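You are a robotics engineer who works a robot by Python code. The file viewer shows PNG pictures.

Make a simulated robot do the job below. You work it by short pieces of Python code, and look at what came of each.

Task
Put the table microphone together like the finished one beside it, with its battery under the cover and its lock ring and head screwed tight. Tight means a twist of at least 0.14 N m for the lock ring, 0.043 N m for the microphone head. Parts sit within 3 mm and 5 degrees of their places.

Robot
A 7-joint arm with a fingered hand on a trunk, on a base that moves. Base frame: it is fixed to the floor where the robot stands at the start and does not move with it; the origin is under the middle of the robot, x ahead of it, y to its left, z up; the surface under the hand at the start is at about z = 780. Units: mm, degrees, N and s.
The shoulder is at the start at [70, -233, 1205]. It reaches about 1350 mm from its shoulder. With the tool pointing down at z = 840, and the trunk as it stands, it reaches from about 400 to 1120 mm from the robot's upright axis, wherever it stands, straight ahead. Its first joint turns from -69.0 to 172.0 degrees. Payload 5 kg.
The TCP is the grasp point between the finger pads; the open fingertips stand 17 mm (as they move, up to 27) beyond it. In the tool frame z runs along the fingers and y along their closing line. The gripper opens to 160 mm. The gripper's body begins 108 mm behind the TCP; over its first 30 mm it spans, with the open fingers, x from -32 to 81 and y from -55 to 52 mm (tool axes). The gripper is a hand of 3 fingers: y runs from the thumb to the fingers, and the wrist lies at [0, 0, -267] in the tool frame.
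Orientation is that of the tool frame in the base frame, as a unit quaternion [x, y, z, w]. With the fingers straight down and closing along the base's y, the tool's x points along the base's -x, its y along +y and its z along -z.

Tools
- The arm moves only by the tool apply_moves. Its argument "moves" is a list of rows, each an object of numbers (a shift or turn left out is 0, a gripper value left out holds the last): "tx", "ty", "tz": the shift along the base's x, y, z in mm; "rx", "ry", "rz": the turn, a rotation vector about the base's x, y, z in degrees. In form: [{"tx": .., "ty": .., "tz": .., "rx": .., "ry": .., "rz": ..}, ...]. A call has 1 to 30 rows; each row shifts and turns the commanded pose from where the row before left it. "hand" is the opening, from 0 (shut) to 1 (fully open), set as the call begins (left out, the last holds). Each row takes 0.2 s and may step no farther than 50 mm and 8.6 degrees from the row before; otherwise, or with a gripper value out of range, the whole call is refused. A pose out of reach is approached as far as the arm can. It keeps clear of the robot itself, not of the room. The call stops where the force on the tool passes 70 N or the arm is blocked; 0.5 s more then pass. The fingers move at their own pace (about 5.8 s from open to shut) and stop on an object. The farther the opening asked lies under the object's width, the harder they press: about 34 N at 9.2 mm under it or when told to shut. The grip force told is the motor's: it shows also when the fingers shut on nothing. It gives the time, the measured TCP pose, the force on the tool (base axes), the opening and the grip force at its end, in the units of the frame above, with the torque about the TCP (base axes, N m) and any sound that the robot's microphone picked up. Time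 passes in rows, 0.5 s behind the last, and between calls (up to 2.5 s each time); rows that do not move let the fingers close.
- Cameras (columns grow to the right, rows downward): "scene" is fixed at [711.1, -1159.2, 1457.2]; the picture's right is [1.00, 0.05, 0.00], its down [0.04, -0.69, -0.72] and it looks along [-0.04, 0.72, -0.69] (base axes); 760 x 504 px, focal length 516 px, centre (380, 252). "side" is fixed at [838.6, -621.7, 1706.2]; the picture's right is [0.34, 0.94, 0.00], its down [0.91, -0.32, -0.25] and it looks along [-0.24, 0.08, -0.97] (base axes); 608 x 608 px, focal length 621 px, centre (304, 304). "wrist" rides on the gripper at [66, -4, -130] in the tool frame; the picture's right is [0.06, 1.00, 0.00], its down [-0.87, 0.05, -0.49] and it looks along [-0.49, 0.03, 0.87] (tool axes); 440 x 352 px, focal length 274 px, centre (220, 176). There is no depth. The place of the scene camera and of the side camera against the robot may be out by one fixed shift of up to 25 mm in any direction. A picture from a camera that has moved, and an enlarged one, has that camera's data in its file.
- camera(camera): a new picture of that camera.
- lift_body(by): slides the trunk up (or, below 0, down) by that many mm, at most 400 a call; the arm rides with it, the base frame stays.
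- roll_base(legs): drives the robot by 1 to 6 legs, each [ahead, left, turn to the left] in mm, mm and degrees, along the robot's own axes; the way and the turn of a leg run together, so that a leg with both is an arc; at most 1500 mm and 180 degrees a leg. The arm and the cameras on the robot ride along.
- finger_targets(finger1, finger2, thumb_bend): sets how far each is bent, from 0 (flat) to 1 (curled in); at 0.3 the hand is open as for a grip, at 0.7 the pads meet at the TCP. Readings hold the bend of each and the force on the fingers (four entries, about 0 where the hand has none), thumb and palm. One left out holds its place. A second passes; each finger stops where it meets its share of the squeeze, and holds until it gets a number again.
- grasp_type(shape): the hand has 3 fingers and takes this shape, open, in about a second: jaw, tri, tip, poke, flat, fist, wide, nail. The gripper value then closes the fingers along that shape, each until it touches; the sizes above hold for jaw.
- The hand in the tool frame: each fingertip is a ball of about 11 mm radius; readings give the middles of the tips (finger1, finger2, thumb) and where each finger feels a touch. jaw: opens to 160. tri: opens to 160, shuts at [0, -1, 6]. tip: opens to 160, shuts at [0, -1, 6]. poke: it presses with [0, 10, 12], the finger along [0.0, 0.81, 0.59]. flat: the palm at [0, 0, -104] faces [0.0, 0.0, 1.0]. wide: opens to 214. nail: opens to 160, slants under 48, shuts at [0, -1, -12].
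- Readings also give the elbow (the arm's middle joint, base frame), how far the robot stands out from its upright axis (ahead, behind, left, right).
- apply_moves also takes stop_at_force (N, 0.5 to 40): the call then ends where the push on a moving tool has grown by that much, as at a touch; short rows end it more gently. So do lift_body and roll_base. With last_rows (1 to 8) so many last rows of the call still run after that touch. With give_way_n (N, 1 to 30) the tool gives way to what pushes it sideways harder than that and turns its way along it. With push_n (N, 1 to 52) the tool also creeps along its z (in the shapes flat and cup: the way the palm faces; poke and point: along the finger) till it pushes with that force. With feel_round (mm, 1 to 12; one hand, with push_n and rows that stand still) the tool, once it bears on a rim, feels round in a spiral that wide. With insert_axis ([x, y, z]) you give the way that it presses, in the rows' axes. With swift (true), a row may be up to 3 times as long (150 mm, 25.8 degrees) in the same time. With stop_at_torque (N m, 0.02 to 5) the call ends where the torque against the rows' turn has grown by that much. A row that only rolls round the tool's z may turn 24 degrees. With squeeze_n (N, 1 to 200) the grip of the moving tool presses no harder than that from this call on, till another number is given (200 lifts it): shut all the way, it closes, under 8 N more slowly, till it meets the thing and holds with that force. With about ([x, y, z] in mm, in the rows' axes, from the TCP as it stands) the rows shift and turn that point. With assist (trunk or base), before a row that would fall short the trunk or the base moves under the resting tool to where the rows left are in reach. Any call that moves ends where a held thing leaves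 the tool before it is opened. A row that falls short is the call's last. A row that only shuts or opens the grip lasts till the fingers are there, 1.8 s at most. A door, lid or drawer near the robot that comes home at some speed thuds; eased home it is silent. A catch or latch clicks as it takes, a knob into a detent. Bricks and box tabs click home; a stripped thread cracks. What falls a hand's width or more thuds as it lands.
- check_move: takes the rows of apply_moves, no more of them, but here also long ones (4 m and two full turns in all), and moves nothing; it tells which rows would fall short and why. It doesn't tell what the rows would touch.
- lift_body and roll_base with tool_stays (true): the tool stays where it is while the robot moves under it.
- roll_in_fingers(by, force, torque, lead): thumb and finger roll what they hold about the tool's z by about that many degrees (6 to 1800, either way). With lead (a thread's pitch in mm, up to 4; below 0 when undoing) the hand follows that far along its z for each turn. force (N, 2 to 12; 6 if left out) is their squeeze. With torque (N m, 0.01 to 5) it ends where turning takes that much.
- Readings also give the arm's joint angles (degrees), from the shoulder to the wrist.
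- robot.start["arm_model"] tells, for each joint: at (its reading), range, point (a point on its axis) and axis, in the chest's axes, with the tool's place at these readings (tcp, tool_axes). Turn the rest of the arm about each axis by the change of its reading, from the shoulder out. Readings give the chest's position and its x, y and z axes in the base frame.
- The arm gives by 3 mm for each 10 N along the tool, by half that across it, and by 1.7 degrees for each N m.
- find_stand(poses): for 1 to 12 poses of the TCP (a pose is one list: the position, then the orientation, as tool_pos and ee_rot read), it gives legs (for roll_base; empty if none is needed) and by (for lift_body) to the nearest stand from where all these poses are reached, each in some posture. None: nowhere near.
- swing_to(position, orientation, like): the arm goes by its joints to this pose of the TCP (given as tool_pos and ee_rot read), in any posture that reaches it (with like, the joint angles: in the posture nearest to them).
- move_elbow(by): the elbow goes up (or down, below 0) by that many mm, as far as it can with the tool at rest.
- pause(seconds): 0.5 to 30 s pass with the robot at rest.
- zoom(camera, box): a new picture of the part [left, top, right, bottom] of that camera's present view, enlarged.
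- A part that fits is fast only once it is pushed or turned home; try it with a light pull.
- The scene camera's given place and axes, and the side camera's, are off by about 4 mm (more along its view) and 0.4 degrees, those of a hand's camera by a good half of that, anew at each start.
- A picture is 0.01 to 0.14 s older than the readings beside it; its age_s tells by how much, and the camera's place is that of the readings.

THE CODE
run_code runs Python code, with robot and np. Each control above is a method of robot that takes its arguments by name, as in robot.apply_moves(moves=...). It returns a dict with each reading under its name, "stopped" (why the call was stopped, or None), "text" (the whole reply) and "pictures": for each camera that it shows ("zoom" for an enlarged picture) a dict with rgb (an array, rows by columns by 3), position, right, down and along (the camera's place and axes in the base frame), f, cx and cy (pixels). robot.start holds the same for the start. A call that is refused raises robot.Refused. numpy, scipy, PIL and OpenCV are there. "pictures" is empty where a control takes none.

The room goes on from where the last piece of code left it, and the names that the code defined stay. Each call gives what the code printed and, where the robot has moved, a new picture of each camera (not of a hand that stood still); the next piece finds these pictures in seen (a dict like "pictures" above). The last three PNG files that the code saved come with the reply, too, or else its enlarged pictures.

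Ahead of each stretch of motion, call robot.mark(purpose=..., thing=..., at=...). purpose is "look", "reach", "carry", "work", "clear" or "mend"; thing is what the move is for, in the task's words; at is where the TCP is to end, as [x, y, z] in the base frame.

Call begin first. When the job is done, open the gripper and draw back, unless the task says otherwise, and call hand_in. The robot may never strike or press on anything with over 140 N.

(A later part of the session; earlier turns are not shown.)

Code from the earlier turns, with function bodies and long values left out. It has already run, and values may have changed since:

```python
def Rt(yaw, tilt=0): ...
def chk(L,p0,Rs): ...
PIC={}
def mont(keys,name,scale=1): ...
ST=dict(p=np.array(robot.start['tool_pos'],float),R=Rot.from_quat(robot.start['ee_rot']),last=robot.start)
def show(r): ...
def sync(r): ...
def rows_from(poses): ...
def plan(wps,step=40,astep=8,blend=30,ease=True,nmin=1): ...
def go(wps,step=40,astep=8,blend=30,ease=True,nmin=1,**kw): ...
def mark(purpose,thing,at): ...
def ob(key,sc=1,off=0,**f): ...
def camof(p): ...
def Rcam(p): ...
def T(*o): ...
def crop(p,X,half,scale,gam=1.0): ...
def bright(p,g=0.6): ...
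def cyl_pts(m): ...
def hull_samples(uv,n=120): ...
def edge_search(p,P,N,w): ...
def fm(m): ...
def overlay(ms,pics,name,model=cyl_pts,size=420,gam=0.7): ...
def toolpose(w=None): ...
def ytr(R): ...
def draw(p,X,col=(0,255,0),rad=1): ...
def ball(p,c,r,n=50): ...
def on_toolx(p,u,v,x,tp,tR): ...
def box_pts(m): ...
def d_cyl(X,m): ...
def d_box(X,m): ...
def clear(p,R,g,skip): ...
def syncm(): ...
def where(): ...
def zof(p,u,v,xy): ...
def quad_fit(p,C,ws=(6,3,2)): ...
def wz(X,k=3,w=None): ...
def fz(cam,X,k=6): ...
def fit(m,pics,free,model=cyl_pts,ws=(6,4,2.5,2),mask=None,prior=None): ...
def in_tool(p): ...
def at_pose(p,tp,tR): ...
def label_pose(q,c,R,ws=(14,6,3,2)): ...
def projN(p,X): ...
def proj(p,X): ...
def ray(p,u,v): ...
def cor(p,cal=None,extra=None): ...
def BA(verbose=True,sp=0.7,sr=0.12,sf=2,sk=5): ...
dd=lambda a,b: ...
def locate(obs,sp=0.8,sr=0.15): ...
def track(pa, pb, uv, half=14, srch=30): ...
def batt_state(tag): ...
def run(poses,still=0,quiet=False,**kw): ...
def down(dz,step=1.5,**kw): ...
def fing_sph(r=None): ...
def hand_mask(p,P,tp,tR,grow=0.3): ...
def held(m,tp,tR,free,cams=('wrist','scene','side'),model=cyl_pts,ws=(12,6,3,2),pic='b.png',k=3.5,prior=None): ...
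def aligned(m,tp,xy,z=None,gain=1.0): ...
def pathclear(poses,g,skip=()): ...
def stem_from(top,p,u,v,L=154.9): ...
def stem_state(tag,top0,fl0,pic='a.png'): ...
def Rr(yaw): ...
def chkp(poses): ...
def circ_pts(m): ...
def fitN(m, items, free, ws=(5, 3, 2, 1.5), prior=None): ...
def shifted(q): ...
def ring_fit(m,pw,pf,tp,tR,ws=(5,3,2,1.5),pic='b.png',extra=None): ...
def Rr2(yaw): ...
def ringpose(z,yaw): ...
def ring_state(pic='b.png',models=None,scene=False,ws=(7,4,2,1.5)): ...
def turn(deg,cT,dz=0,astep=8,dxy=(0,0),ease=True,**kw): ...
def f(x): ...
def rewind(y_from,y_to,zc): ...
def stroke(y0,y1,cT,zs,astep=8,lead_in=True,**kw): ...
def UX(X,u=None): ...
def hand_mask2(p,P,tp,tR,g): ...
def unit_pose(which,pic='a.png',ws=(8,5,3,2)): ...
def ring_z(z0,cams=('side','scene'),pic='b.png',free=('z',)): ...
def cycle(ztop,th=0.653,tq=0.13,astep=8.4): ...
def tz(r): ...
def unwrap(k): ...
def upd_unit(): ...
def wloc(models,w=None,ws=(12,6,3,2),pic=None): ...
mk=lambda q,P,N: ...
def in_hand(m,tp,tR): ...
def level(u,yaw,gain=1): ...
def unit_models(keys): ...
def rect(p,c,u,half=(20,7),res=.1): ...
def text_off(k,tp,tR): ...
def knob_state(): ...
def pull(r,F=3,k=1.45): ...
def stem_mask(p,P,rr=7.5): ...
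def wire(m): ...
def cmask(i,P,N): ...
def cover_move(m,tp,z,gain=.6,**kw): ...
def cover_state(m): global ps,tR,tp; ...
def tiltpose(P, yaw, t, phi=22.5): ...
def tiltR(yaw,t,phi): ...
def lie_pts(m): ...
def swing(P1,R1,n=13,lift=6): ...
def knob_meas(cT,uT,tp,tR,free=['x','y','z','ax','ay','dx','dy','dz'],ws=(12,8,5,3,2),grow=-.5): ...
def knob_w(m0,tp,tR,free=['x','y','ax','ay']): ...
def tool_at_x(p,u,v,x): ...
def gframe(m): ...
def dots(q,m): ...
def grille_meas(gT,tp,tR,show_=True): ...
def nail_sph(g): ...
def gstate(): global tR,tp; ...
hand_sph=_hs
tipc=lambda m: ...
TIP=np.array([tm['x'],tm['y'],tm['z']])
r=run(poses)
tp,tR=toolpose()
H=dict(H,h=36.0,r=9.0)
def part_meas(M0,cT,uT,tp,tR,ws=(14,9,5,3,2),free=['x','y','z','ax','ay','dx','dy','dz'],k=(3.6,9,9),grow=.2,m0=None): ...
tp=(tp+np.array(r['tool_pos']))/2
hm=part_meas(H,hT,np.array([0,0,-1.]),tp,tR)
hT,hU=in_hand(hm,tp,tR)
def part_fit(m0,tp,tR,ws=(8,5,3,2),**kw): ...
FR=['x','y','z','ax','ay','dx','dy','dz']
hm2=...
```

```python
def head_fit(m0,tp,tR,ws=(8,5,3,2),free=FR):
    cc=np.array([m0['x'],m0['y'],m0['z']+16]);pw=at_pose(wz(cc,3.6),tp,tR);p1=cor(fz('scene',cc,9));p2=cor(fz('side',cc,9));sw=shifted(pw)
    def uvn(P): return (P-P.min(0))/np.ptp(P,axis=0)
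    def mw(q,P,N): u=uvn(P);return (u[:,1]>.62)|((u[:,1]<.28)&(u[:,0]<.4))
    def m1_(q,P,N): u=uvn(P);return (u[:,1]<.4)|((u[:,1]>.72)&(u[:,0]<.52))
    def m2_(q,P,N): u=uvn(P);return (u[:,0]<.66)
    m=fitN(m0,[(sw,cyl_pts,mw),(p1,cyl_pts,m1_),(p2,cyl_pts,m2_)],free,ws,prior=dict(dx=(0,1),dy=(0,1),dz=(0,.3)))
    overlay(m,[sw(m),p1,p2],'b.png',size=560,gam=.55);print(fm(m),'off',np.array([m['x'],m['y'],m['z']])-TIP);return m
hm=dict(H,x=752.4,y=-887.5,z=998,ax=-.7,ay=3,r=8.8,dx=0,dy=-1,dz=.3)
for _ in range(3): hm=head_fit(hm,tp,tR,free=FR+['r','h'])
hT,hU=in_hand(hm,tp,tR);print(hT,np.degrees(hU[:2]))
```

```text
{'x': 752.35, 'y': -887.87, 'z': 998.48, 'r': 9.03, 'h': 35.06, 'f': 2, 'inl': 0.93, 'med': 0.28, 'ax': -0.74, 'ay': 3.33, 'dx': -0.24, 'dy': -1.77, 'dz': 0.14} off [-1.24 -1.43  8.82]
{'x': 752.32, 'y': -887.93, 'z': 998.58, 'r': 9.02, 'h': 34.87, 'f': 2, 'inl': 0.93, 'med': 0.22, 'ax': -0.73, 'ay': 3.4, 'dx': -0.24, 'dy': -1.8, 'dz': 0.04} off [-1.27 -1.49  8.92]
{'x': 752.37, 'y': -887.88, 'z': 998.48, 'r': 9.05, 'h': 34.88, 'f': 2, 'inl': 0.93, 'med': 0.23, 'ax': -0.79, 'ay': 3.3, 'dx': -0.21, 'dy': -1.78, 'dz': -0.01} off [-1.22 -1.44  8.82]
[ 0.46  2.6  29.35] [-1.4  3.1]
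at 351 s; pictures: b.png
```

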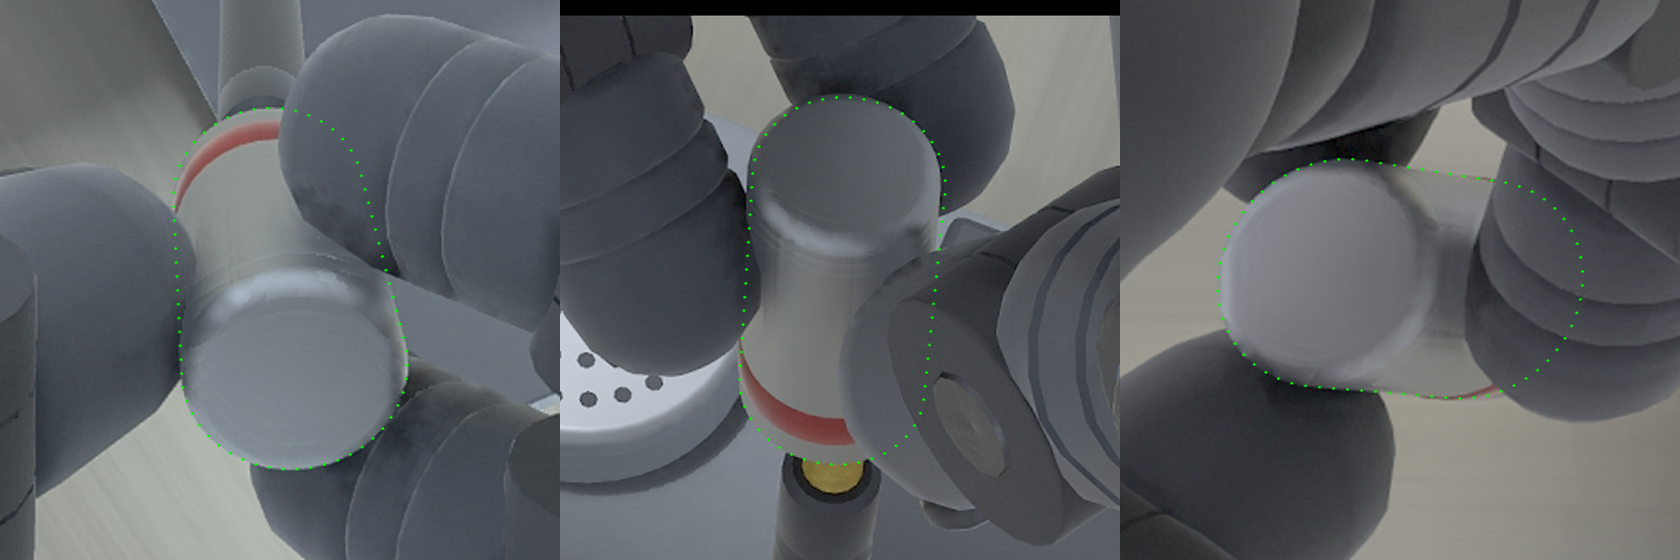

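```python
H=dict(H,h=35.0,r=9.0)
def head_state():
    global tp,tR,hT,hU
    tp,tR=toolpose();tp=(tp+np.array(ST['last']['tool_pos']))/2+[-.3,-1,0]
    c=tp+tR.apply(hT);u=tR.apply(hU);m=dict(H,x=c[0],y=c[1],z=c[2],ax=np.degrees(u[0]),ay=np.degrees(u[1]))
    m=head_fit(m,tp,tR,ws=(20,12,6),free=['x','y','z','dx','dy']);m=head_fit(m,tp,tR);m=head_fit(m,tp,tR,ws=(4,3,2))
    print(in_hand(m,tp,tR));return m
t_=tp+[hm['dx'],hm['dy'],hm['dz']]
p,R=aligned(hm,t_,TIP[:2]+[.1,0],TIP[2]+1.5,gain=.85)
r=go([(ST['p']+p-t_,R)],step=3.5,nmin=3,quiet=True)
hm=head_state()
```

```text
Traceback (most recent call last):
  File "code160", line 7, in head_state
    m=head_fit(m,tp,tR,ws=(20,12,6),free=['x','y','z','dx','dy']);m=head_fit(m,tp,tR);m=head_fit(m,tp,tR,ws=(4,3,2))
  File "code159", line 8, in head_fit
    m=fitN(m0,[(sw,cyl_pts,mw),(p1,cyl_pts,m1_),(p2,cyl_pts,m2_)],free,ws,prior=dict(dx=(0,1),dy=(0,1),dz=(0,.3)))
  File "code64", line 20, in fitN
    s=least_squares(res,x0*0,loss='soft_l1',f_scale=0.5);s=least_squares(res,s.x,loss='cauchy',f_scale=0.8);m.update(zip(free,map(float,x0+s.x)))
  File "code64", line 18, in res
    if prior: r.append(np.array([(mm[k]-a)/b for k,(a,b) in prior.items()]))
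                                  ~~^^^
KeyError: 'dz'
at 352 s; pictures: scene, wrist, side, 998_zoom.png, 999_zoom.png, 1000_zoom.png
```

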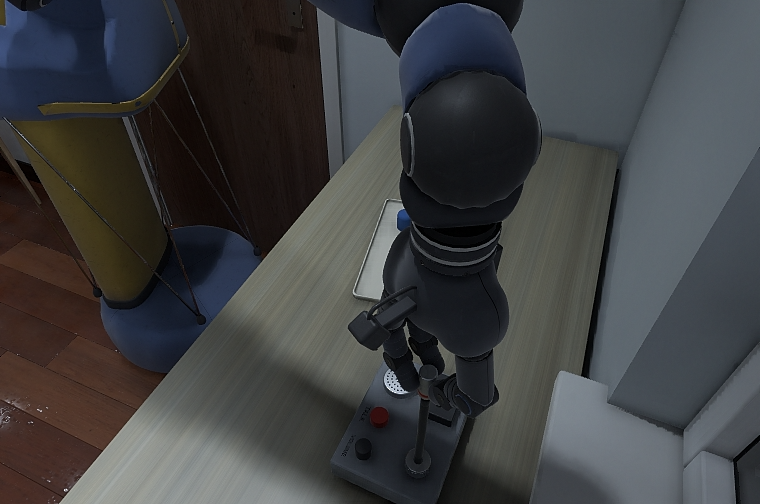

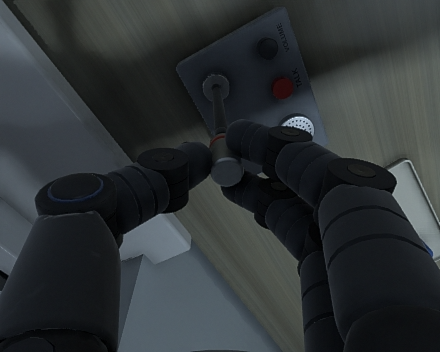

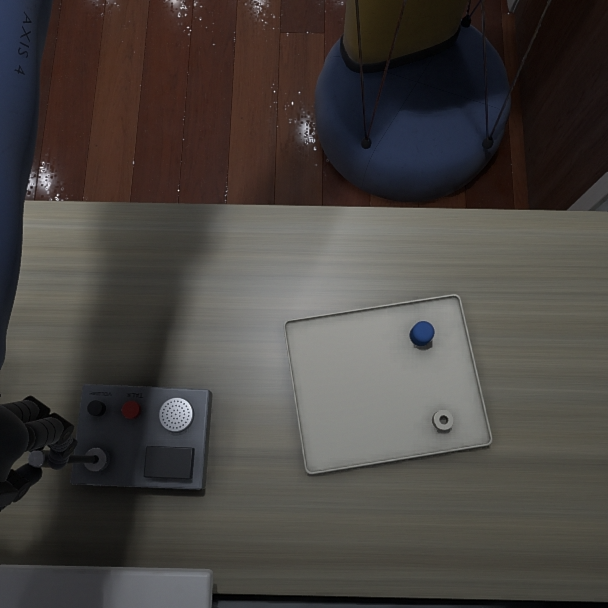

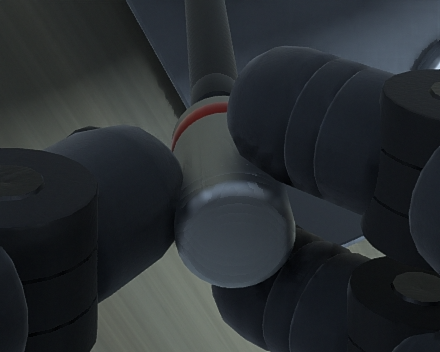

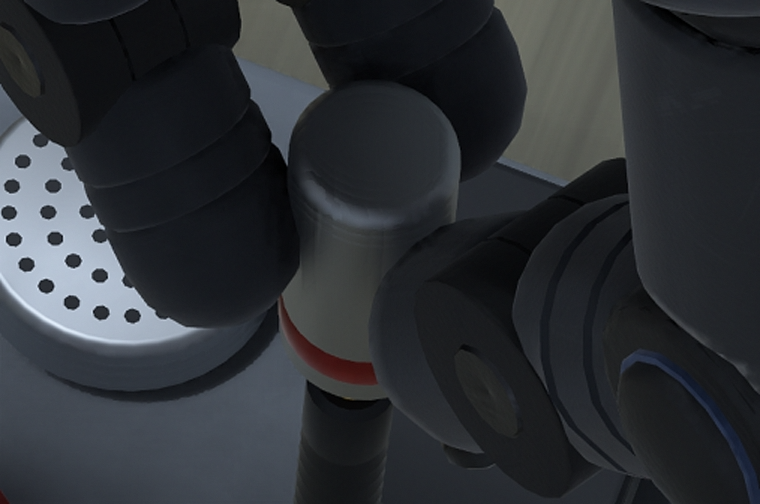

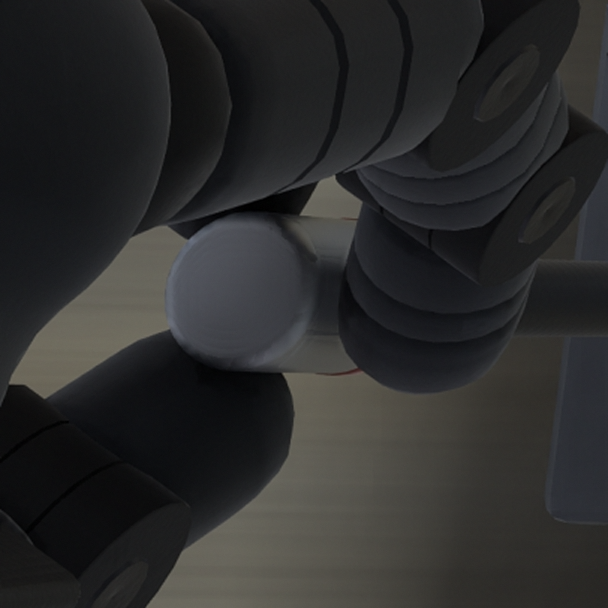

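```python
H=dict(H,dx=0,dy=0,dz=0);show(ST['last']);hm=head_state()
```

```text
pos [757.4, -889.5, 1020.0] yaw,tilt,roll [38.15  1.19  2.38] cmd [ 757.1 -888.8 1020.2] {'stopped': None, 'time_s': 352.3, 'wrist_force': [-0.4, 0.1, -0.4], 'torque': [0.01, -0.02, -0.04], 'finger_gap': 5.6, 'finger_force': 8.2, 'shape': 'tip', 'bend': [0.69, 0.69, 0.68], 'finger forces': [3.5, 3.5, 0.1, 0.1, 6.9, 0.0], 'fingertips': [[14.4, 12.7, 5.9], [-14.6, 12.3, 5.6], [-0.2, -15.1, 4.0]], 'touch': [[7.7, 7.2, 6.2], [-8.1, 7.6, 5.8], [0.4, -4.9, 4.5]], 'joint angles': [-44.6, 137.0, -5.5, 58.8, -48.6, 58.5, -28.2], "joints allow a turn about the tool's z of": [220.0, -200.0]}
{'x': 753.88, 'y': -886.45, 'z': 991.16, 'r': 9.0, 'h': 35.0, 'f': 2, 'inl': 0.93, 'med': 0.52, 'dx': -0.91, 'dy': 0.29, 'dz': 0, 'ax': np.float64(-0.36), 'ay': np.float64(0.61)} off [ 0.28 -0.01  1.5 ]
{'x': 753.95, 'y': -886.44, 'z': 991.12, 'r': 9.0, 'h': 35.0, 'f': 2, 'inl': 0.93, 'med': 0.28, 'dx': -0.97, 'dy': 0.23, 'dz': 0.08, 'ax': -0.47, 'ay': 0.57} off [0.35 0.   1.46]
{'x': 753.86, 'y': -886.4, 'z': 991.14, 'r': 9.0, 'h': 35.0, 'f': 2, 'inl': 0.93, 'med': 0.3, 'dx': -0.85, 'dy': 0.27, 'dz': -0.02, 'ax': -0.25, 'ay': 0.46} off [0.27 0.04 1.47]
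(array([ 0.74,  2.66, 28.93]), array([-0.02,  0.05, -1.  ]))
at 352 s; pictures: b.png
```

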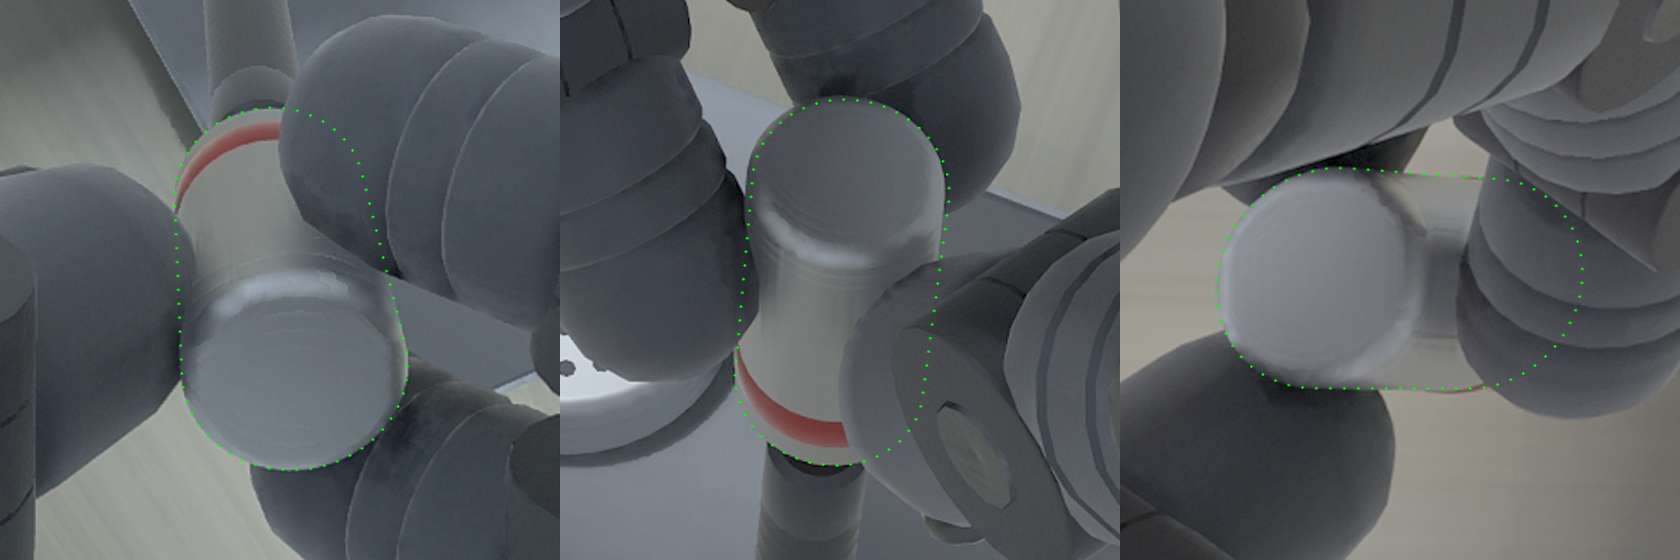

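```python
p0=ST['p']+[-.15,0,0];R=ST['R']
r=run([(p0-[0,0,d],R) for d in np.arange(1,12.1,1)],stop_at_force=2.5)
hm=head_state()
```

```text
pos [757.3, -888.9, 1014.7] yaw,tilt,roll [38.15  1.19  2.38] cmd [ 756.95 -888.8  1014.7 ] {'stopped': "stopped in row 9: the force on the tool changed by as much as was asked; the commanded pose now lies on the row's line, as far along as the tool got", 'time_s': 354.6, 'wrist_force': [-0.1, -0.5, 0.8], 'torque': [0.07, 0.03, 0.0], 'finger_gap': 5.6, 'finger_force': 7.9, 'shape': 'tip', 'bend': [0.69, 0.69, 0.68], 'finger forces': [4.1, 4.3, 0.0, 0.0, 6.8, 0.0], 'fingertips': [[14.4, 12.7, 5.9], [-15.6, 13.2, 5.9], [0.5, -13.3, 3.9]], 'touch': [[8.0, 8.2, 6.2], [-8.5, 8.5, 6.4], [-0.2, -5.0, 5.1]], 'joint angles': [-45.0, 136.7, -5.2, 58.7, -48.2, 58.2, -28.0], "joints allow a turn about the tool's z of": [220.0, -200.0], 'stopped in row 9': "the force on the tool changed by as much as was asked; the commanded pose now lies on the row's line, as far along as the tool got"}
{'x': 753.85, 'y': -886.92, 'z': 984.85, 'r': 9.0, 'h': 35.0, 'f': 2, 'inl': 0.93, 'med': 0.96, 'dx': -1.68, 'dy': -0.85, 'dz': 0, 'ax': np.float64(-0.33), 'ay': np.float64(0.65)} off [ 0.26 -0.48 -4.81]
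{'x': 753.71, 'y': -887.71, 'z': 985.14, 'r': 9.0, 'h': 35.0, 'f': 2, 'inl': 0.93, 'med': 0.34, 'dx': -1.55, 'dy': -0.72, 'dz': -0.24, 'ax': -0.22, 'ay': 1.89} off [ 0.12 -1.27 -4.52]
{'x': 753.68, 'y': -888.09, 'z': 985.81, 'r': 9.0, 'h': 35.0, 'f': 2, 'inl': 0.93, 'med': 0.29, 'dx': -1.38, 'dy': -0.96, 'dz': -0.08, 'ax': -0.26, 'ay': 1.77} off [ 0.08 -1.65 -3.85]
(array([ 0.78,  2.33, 28.71]), array([-0.04,  0.07, -1.  ]))
at 355 s; pictures: scene, wrist, side, b.png
```

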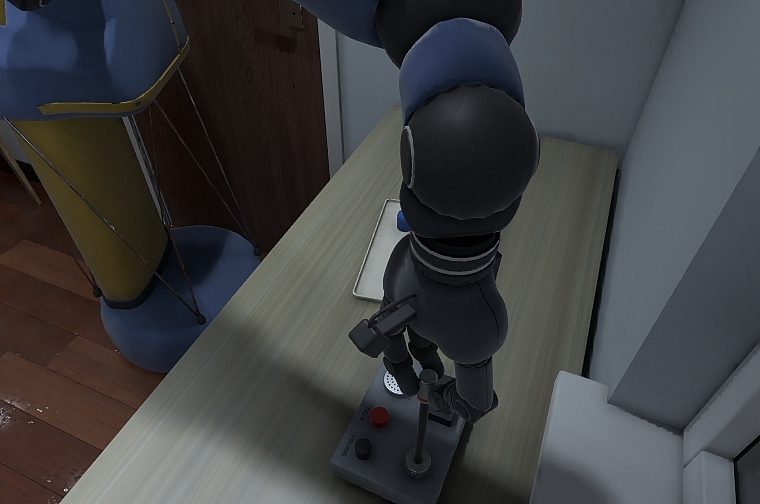

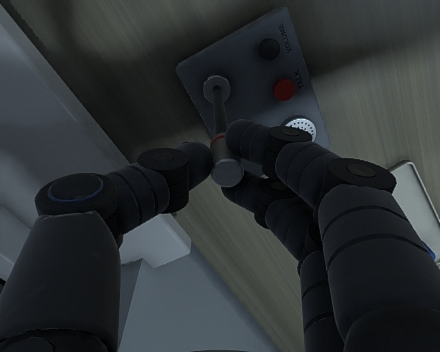

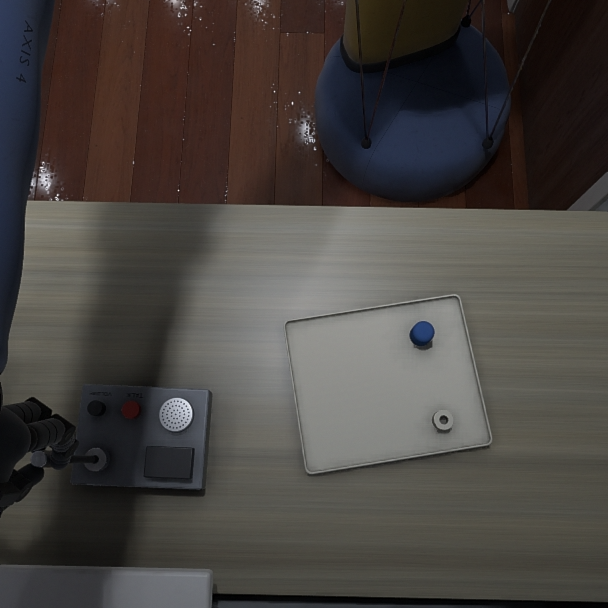

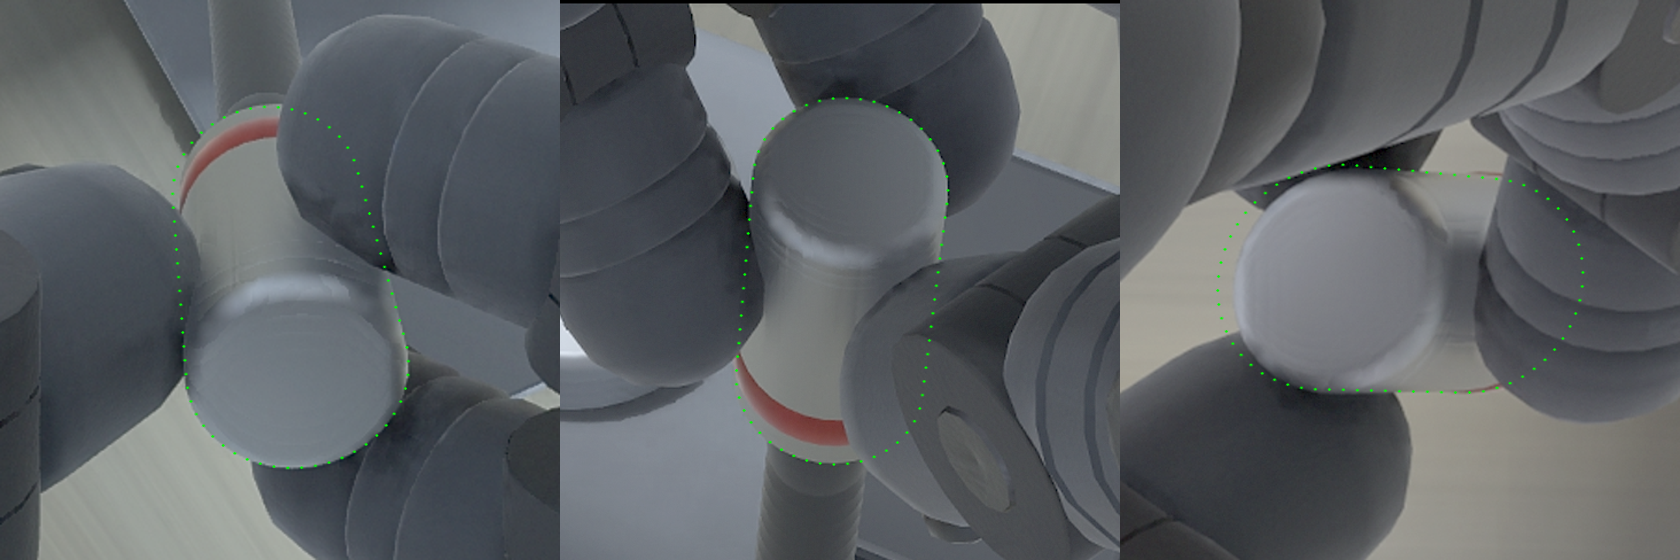

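```python
hm=dict(H,x=TIP[0]+.1,y=TIP[1],z=984.6,ax=0,ay=0,dx=-1.3,dy=0,dz=0)
for _ in range(2): hm=head_fit(hm,tp,tR,ws=(5,3,2))
c_,u_=in_hand(hm,tp,tR);gc=c_+u_*24;print('grip centre in tool',gc)
mark('work','microphone head',np.r_[TIP[:2],1011])
r=turn(-64,gc,dz=-.9,quiet=False)
```

```text
{'x': 754.2, 'y': -886.65, 'z': 984.84, 'r': 9.0, 'h': 35.0, 'f': 2, 'inl': 0.93, 'med': 0.44, 'dx': -0.48, 'dy': 0.54, 'dz': -2.73, 'ax': -1.04, 'ay': 0.16} off [ 0.6  -0.21 -4.83]
{'x': 754.26, 'y': -886.73, 'z': 984.93, 'r': 9.0, 'h': 35.0, 'f': 2, 'inl': 0.93, 'med': 0.37, 'dx': -0.61, 'dy': 0.37, 'dz': -2.37, 'ax': -1.17, 'ay': 0.22} off [ 0.67 -0.29 -4.74]
grip centre in tool [0.68 3.91 3.34]
pos [752.4, -889.3, 1013.7] yaw,tilt,roll [-26.15   1.1    2.37] cmd [ 752.74 -889.9  1013.8 ] {'stopped': None, 'time_s': 356.8, 'wrist_force': [-2.3, 1.4, -0.6], 'torque': [0.01, 0.0, 0.03], 'finger_gap': 5.7, 'finger_force': 8.0, 'shape': 'tip', 'bend': [0.69, 0.69, 0.68], 'finger forces': [5.5, 4.0, 0.0, 0.0, 6.4, 0.0], 'fingertips': [[14.4, 12.7, 5.9], [-15.6, 13.2, 5.9], [0.0, -13.8, 5.2]], 'touch': [[8.0, 8.9, 5.8], [-7.7, 8.4, 6.0], [0.0, -5.0, 5.1]], 'joint angles': [-45.0, 129.5, 10.7, 57.2, -66.1, 45.8, 24.1], "joints allow a turn about the tool's z of": [160.0, -250.0]}
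at 357 s; pictures: scene, wrist, side, b.png
```

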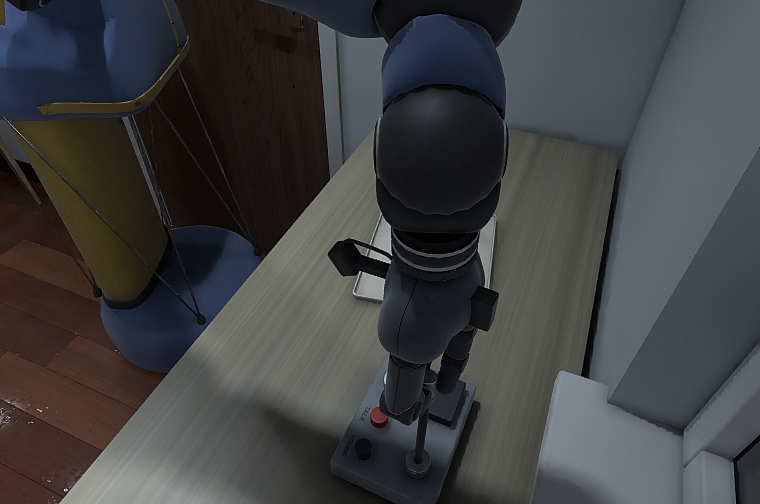

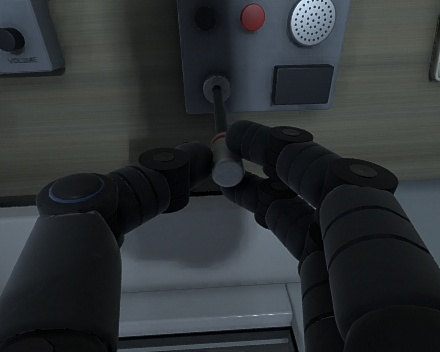

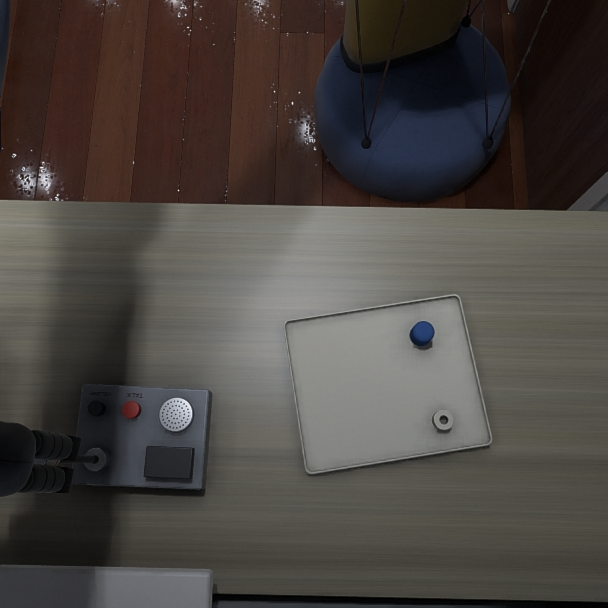

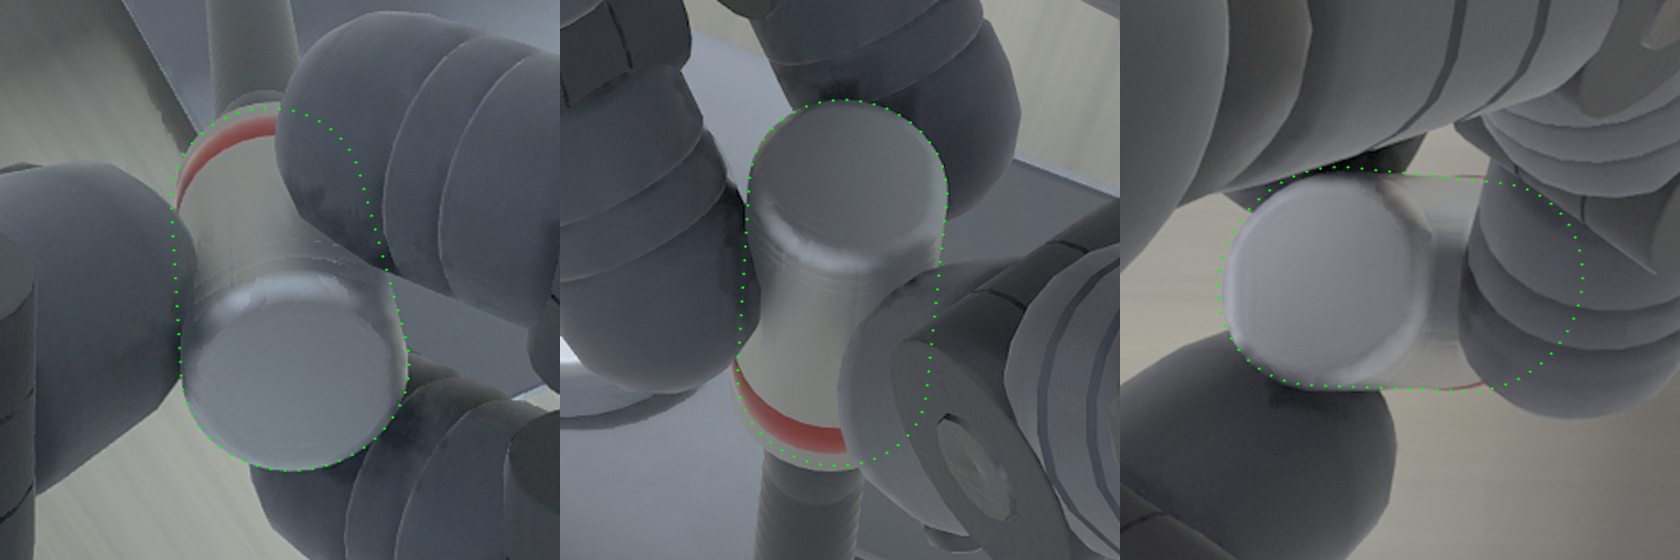

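```python
gc=np.array([.4,3.8,4.5])
r=turn(-72,gc,dz=-.7,dxy=(-.35,.2),still=2)
mont([bright(wz(TIP+[0,0,8],3),.6),bright(cor(fz('scene',TIP+[0,0,6],9)),.6)],'a.png')
```

```text
pos [749.3, -885.6, 1012.6] yaw,tilt,roll [-98.05   1.06   2.27] cmd [ 749.87 -885.71 1013.1 ] {'stopped': None, 'time_s': 359.3, 'wrist_force': [0.1, 2.7, 0.7], 'mean force': [-1.0, 3.44, 0.75], 'torque': [0.05, 0.0, 0.0], 'finger_gap': 5.5, 'finger_force': 8.5, 'shape': 'tip', 'bend': [0.69, 0.7, 0.68], 'finger forces': [6.2, 4.2, 0.0, 0.1, 7.5, 0.1], 'fingertips': [[14.9, 11.6, 6.3], [-14.4, 11.7, 6.1], [0.2, -15.0, 5.2]], 'touch': [[7.4, 8.0, 6.0], [-8.7, 8.4, 6.2], [0.0, -5.8, 4.8]], 'joint angles': [-44.6, 126.6, 17.7, 59.6, -71.4, 36.5, 94.8], "joints allow a turn about the tool's z of": [80.0, -310.0]}
at 359 s; pictures: scene, wrist, side, a.png
```

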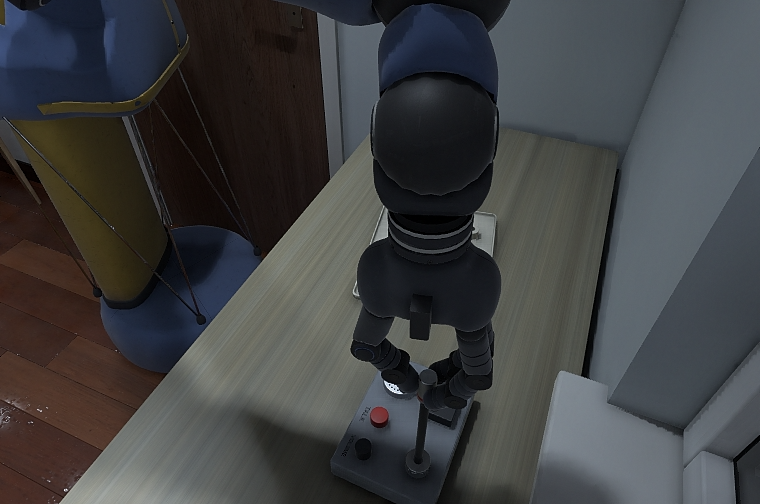

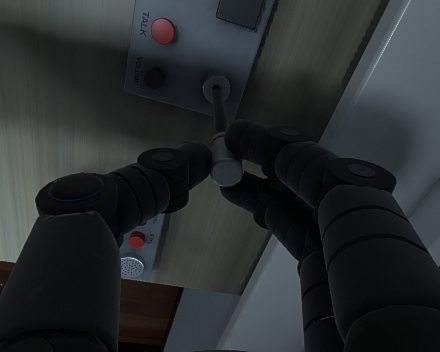

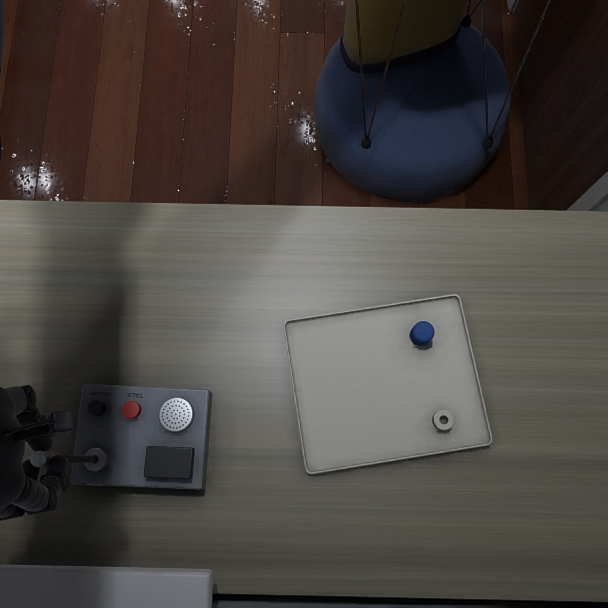

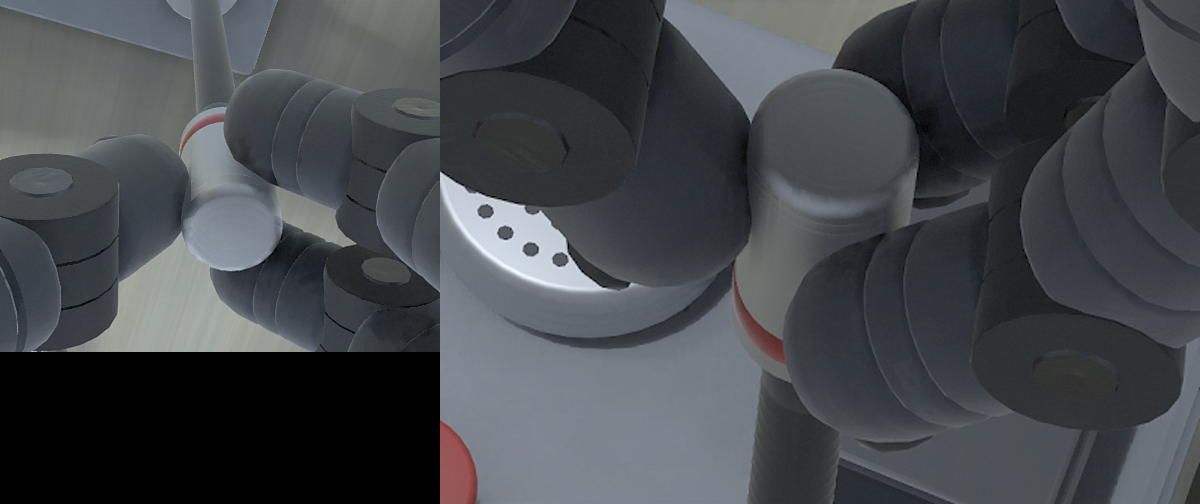

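```python
def head_top(z0,pic='c.png'):
    m=dict(H,x=TIP[0],y=TIP[1],z=z0,ax=0,ay=0,r=8.85);cc=np.r_[TIP[:2],z0+24];p1=cor(fz('scene',cc,10));p2=cor(fz('side',cc,10))
    uvn=lambda P:(P-P.min(0))/np.ptp(P,axis=0)
    it=[(p1,cyl_pts,lambda q,P,N:uvn(P)[:,1]<.3),(p2,cyl_pts,lambda q,P,N:uvn(P)[:,0]<.4)]
    m=fitN(m,it,['x','y','z'],(14,8,5,3,2));print('head',np.array([m['x'],m['y'],m['z']])-TIP,round(m['med'],2))
    if pic: overlay(m,[p1,p2],pic,size=500,gam=.55)
    return m
ht=head_top(984,None)
r=turn(-64,np.array([.9,3.8,4.5]),dz=-.3,dxy=(-.3,1.1),still=2)
ht=head_top(ht['z'])
```

```text
head [ 0.39 -0.21 -5.14] 0.61
pos [753.0, -881.2, 1012.3] yaw,tilt,roll [-162.19    0.99    2.63] cmd [ 751.64 -880.82 1012.8 ] {'stopped': None, 'time_s': 361.6, 'wrist_force': [2.5, 0.2, 3.0], 'mean force': [2.47, 0.66, 2.99], 'torque': [-0.02, -0.08, 0.03], 'finger_gap': 5.3, 'finger_force': 7.8, 'shape': 'tip', 'bend': [0.69, 0.7, 0.68], 'finger forces': [6.8, 4.6, 0.1, 0.0, 6.6, 0.0], 'fingertips': [[15.1, 13.0, 5.2], [-14.4, 11.7, 6.1], [0.3, -14.9, 4.9]], 'touch': [[8.4, 7.6, 6.5], [-8.2, 7.8, 6.1], [0.4, -5.4, 4.8]], 'joint angles': [-46.9, 127.7, 20.1, 58.0, -74.7, 35.1, 157.4], "joints allow a turn about the tool's z of": [20.0, -360.0]}
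head [ 0.2  -0.48 -6.96] 0.28
at 362 s; pictures: scene, wrist, side, c.png
```

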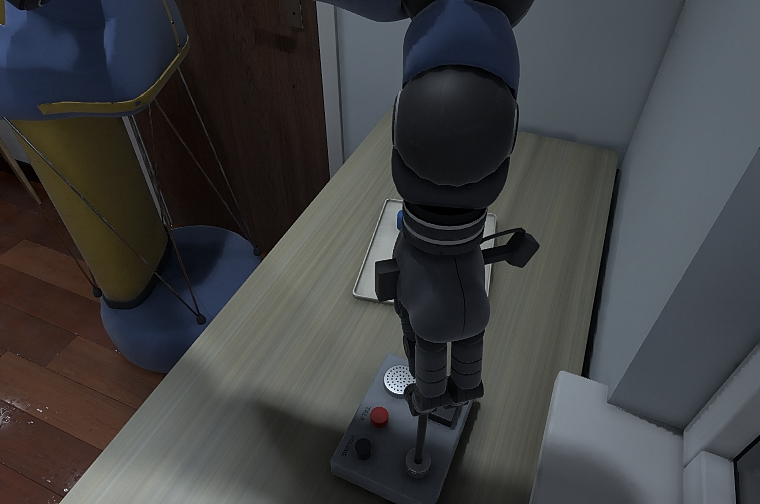

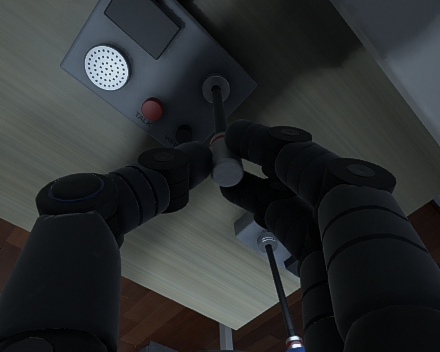

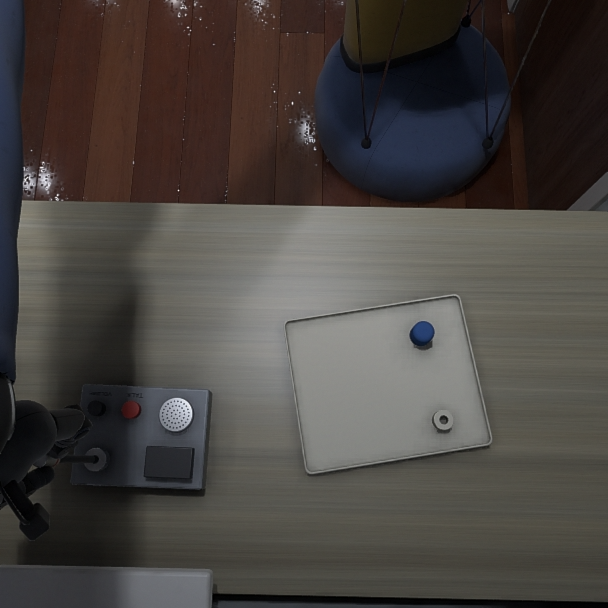

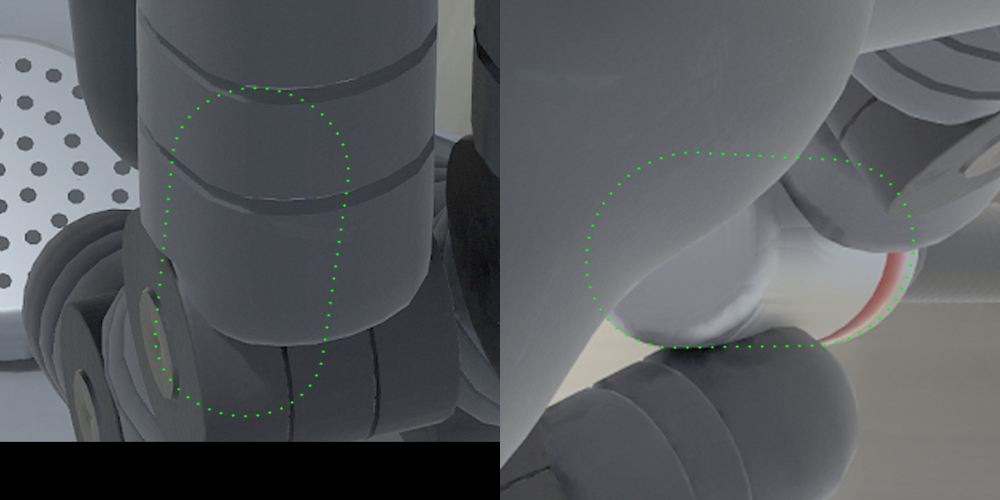

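```python
w=robot.camera(camera='wrist')['pictures']['wrist'];PIC['fin5']=robot.zoom(camera='wrist',box=[220,232,370,352])['pictures']['zoom']
AX=(ST['p']+ST['R'].apply([1.0,3.8,4.5]))[:2];zc=ST['p'][2]+1.0;print('axis in commanded frame',AX)
y0=ytr(ST['R'])[0]
def back(y0,y1,z,n,pre=2,gap=30,off1=None):
    w=np.ones(n);w[0]=w[-1]=.45;ys=y0+(y1-y0)*np.cumsum(w)/w.sum();p=np.r_[AX,z]
    poses=[(ST['p'],ST['R'])]*pre+[(p,Rt(y0))]+[(p,Rt(y)) for y in ys]
    try: return run(poses,hand=gap/160)
    except robot.Refused as e: print('refused',e);return None
r=back(y0,y0+330,zc,15)
def head_in_tool(z0):
    tp,tR=toolpose();m=dict(H,x=TIP[0],y=TIP[1],z=z0,ax=0,ay=0);tp,tR=wloc([cyl_pts(m)],pic='a.png');c=tR.inv().apply(np.r_[TIP[:2],tp[2]-5.3]-tp);print('head in tool',c,'TCP above head bottom',tp[2]-z0);return c
if r: c=head_in_tool(983.2);ht=head_top(983)
```

```text
axis in commanded frame [ 753.74 -884.34]
pos [753.4, -884.8, 1013.4] yaw,tilt,roll [168.18   0.01  -0.11] cmd [ 753.74 -884.34 1013.8 ] {'stopped': None, 'time_s': 366.6, 'wrist_force': [0.3, -0.5, 0.1], 'torque': [0.01, 0.01, 0.02], 'finger_gap': 29.9, 'finger_force': 0.1, 'shape': 'tip', 'bend': [0.62, 0.63, 0.63], 'finger forces': [0.1, 0.0, 0.1, 0.1, 0.0, 0.0], 'fingertips': [[14.9, 25.9, 6.3], [-15.4, 25.4, 5.0], [0.1, -27.0, 4.7]], 'joint angles': [-43.8, 147.2, -31.2, 67.8, 2.9, 59.2, -119.5], "joints allow a turn about the tool's z of": [350.0, -50.0]}
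wloc [ 0.94 -1.61  1.99 -0.05 -0.1  -0.  ] med 0.32 n [49] -> [ 754.28 -885.9  1015.04] [168.1   -0.01  -0.14]
head in tool [-0.57  0.69  5.3 ] TCP above head bottom 31.84409297256957
head [-0.34  0.95 -7.24] 0.56
at 367 s; pictures: scene, wrist, side, a.png, c.png
```

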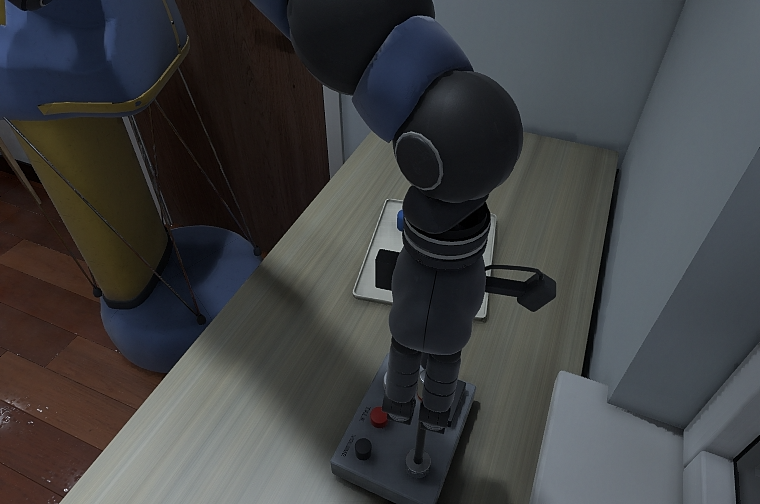

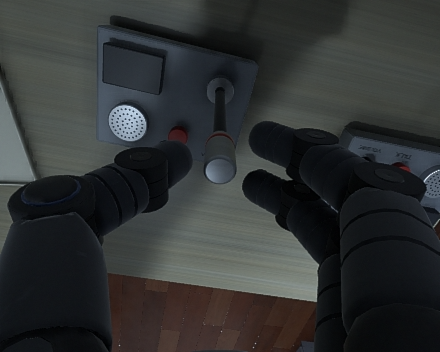

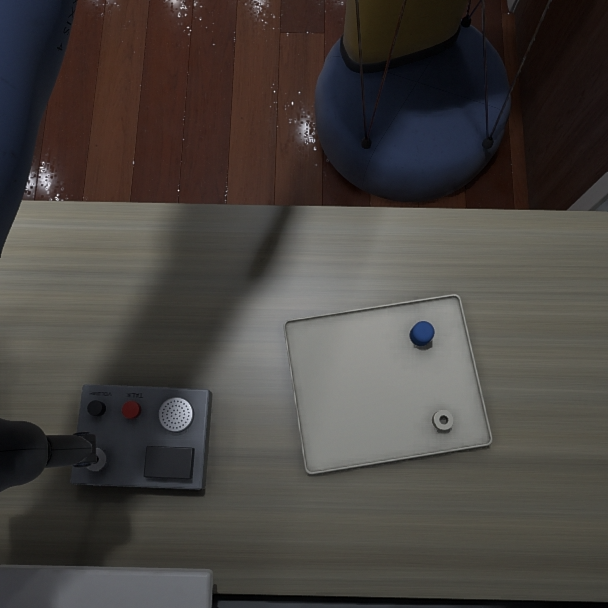

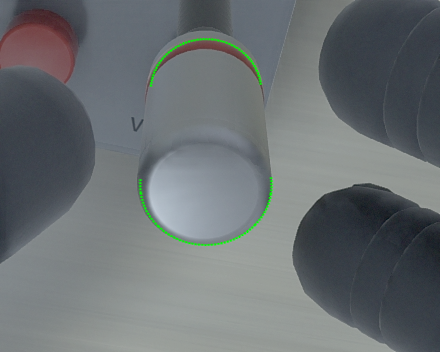

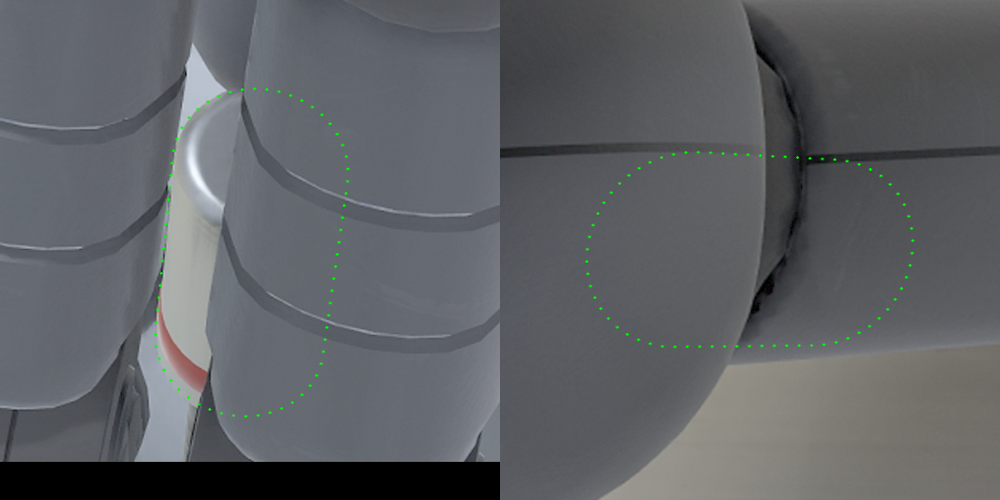

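```python
tp,tR=toolpose();tp=(tp+np.array(r['tool_pos']))/2
m=held(dict(H,x=tp[0]+.3,y=tp[1]-.8,z=983.5,ax=0,ay=0),tp,tR,['x','y'],cams=('wrist',),ws=(5,3,2));print(in_hand(m,tp,tR)[0])
r=run([],still=7,hand=0,squeeze_n=7)
```

```text
held {'x': 753.99, 'y': -884.86, 'z': 983.5, 'r': 9.0, 'h': 35.0, 'f': 2, 'inl': 0.79, 'med': 0.27, 'dx': 0, 'dy': 0, 'dz': 0, 'ax': 0, 'ay': 0}
[ 0.79  0.51 29.55]
pos [753.7, -884.6, 1012.1] yaw,tilt,roll [168.07   0.02  -0.23] cmd [ 753.74 -884.34 1013.8 ] {'stopped': None, 'time_s': 369.4, 'wrist_force': [-1.0, 1.5, 0.1], 'mean force': [-0.09, 0.61, 0.11], 'torque': [0.04, -0.01, 0.0], 'finger_gap': 6.1, 'finger_force': 4.7, 'shape': 'tip', 'bend': [0.69, 0.7, 0.67], 'finger forces': [2.9, 1.3, 0.0, 0.1, 4.5, 0.0], 'fingertips': [[15.4, 11.4, 7.0], [-14.9, 8.4, 6.0], [-0.3, -17.1, 5.2]], 'touch': [[8.4, 6.7, 6.5], [-5.5, 6.7, 6.3], [-0.6, -6.7, 4.8]], 'joint angles': [-43.8, 147.3, -31.2, 67.8, 3.0, 59.3, -119.4], "joints allow a turn about the tool's z of": [350.0, -50.0]}
at 369 s; pictures: scene, wrist, side, b.png
```

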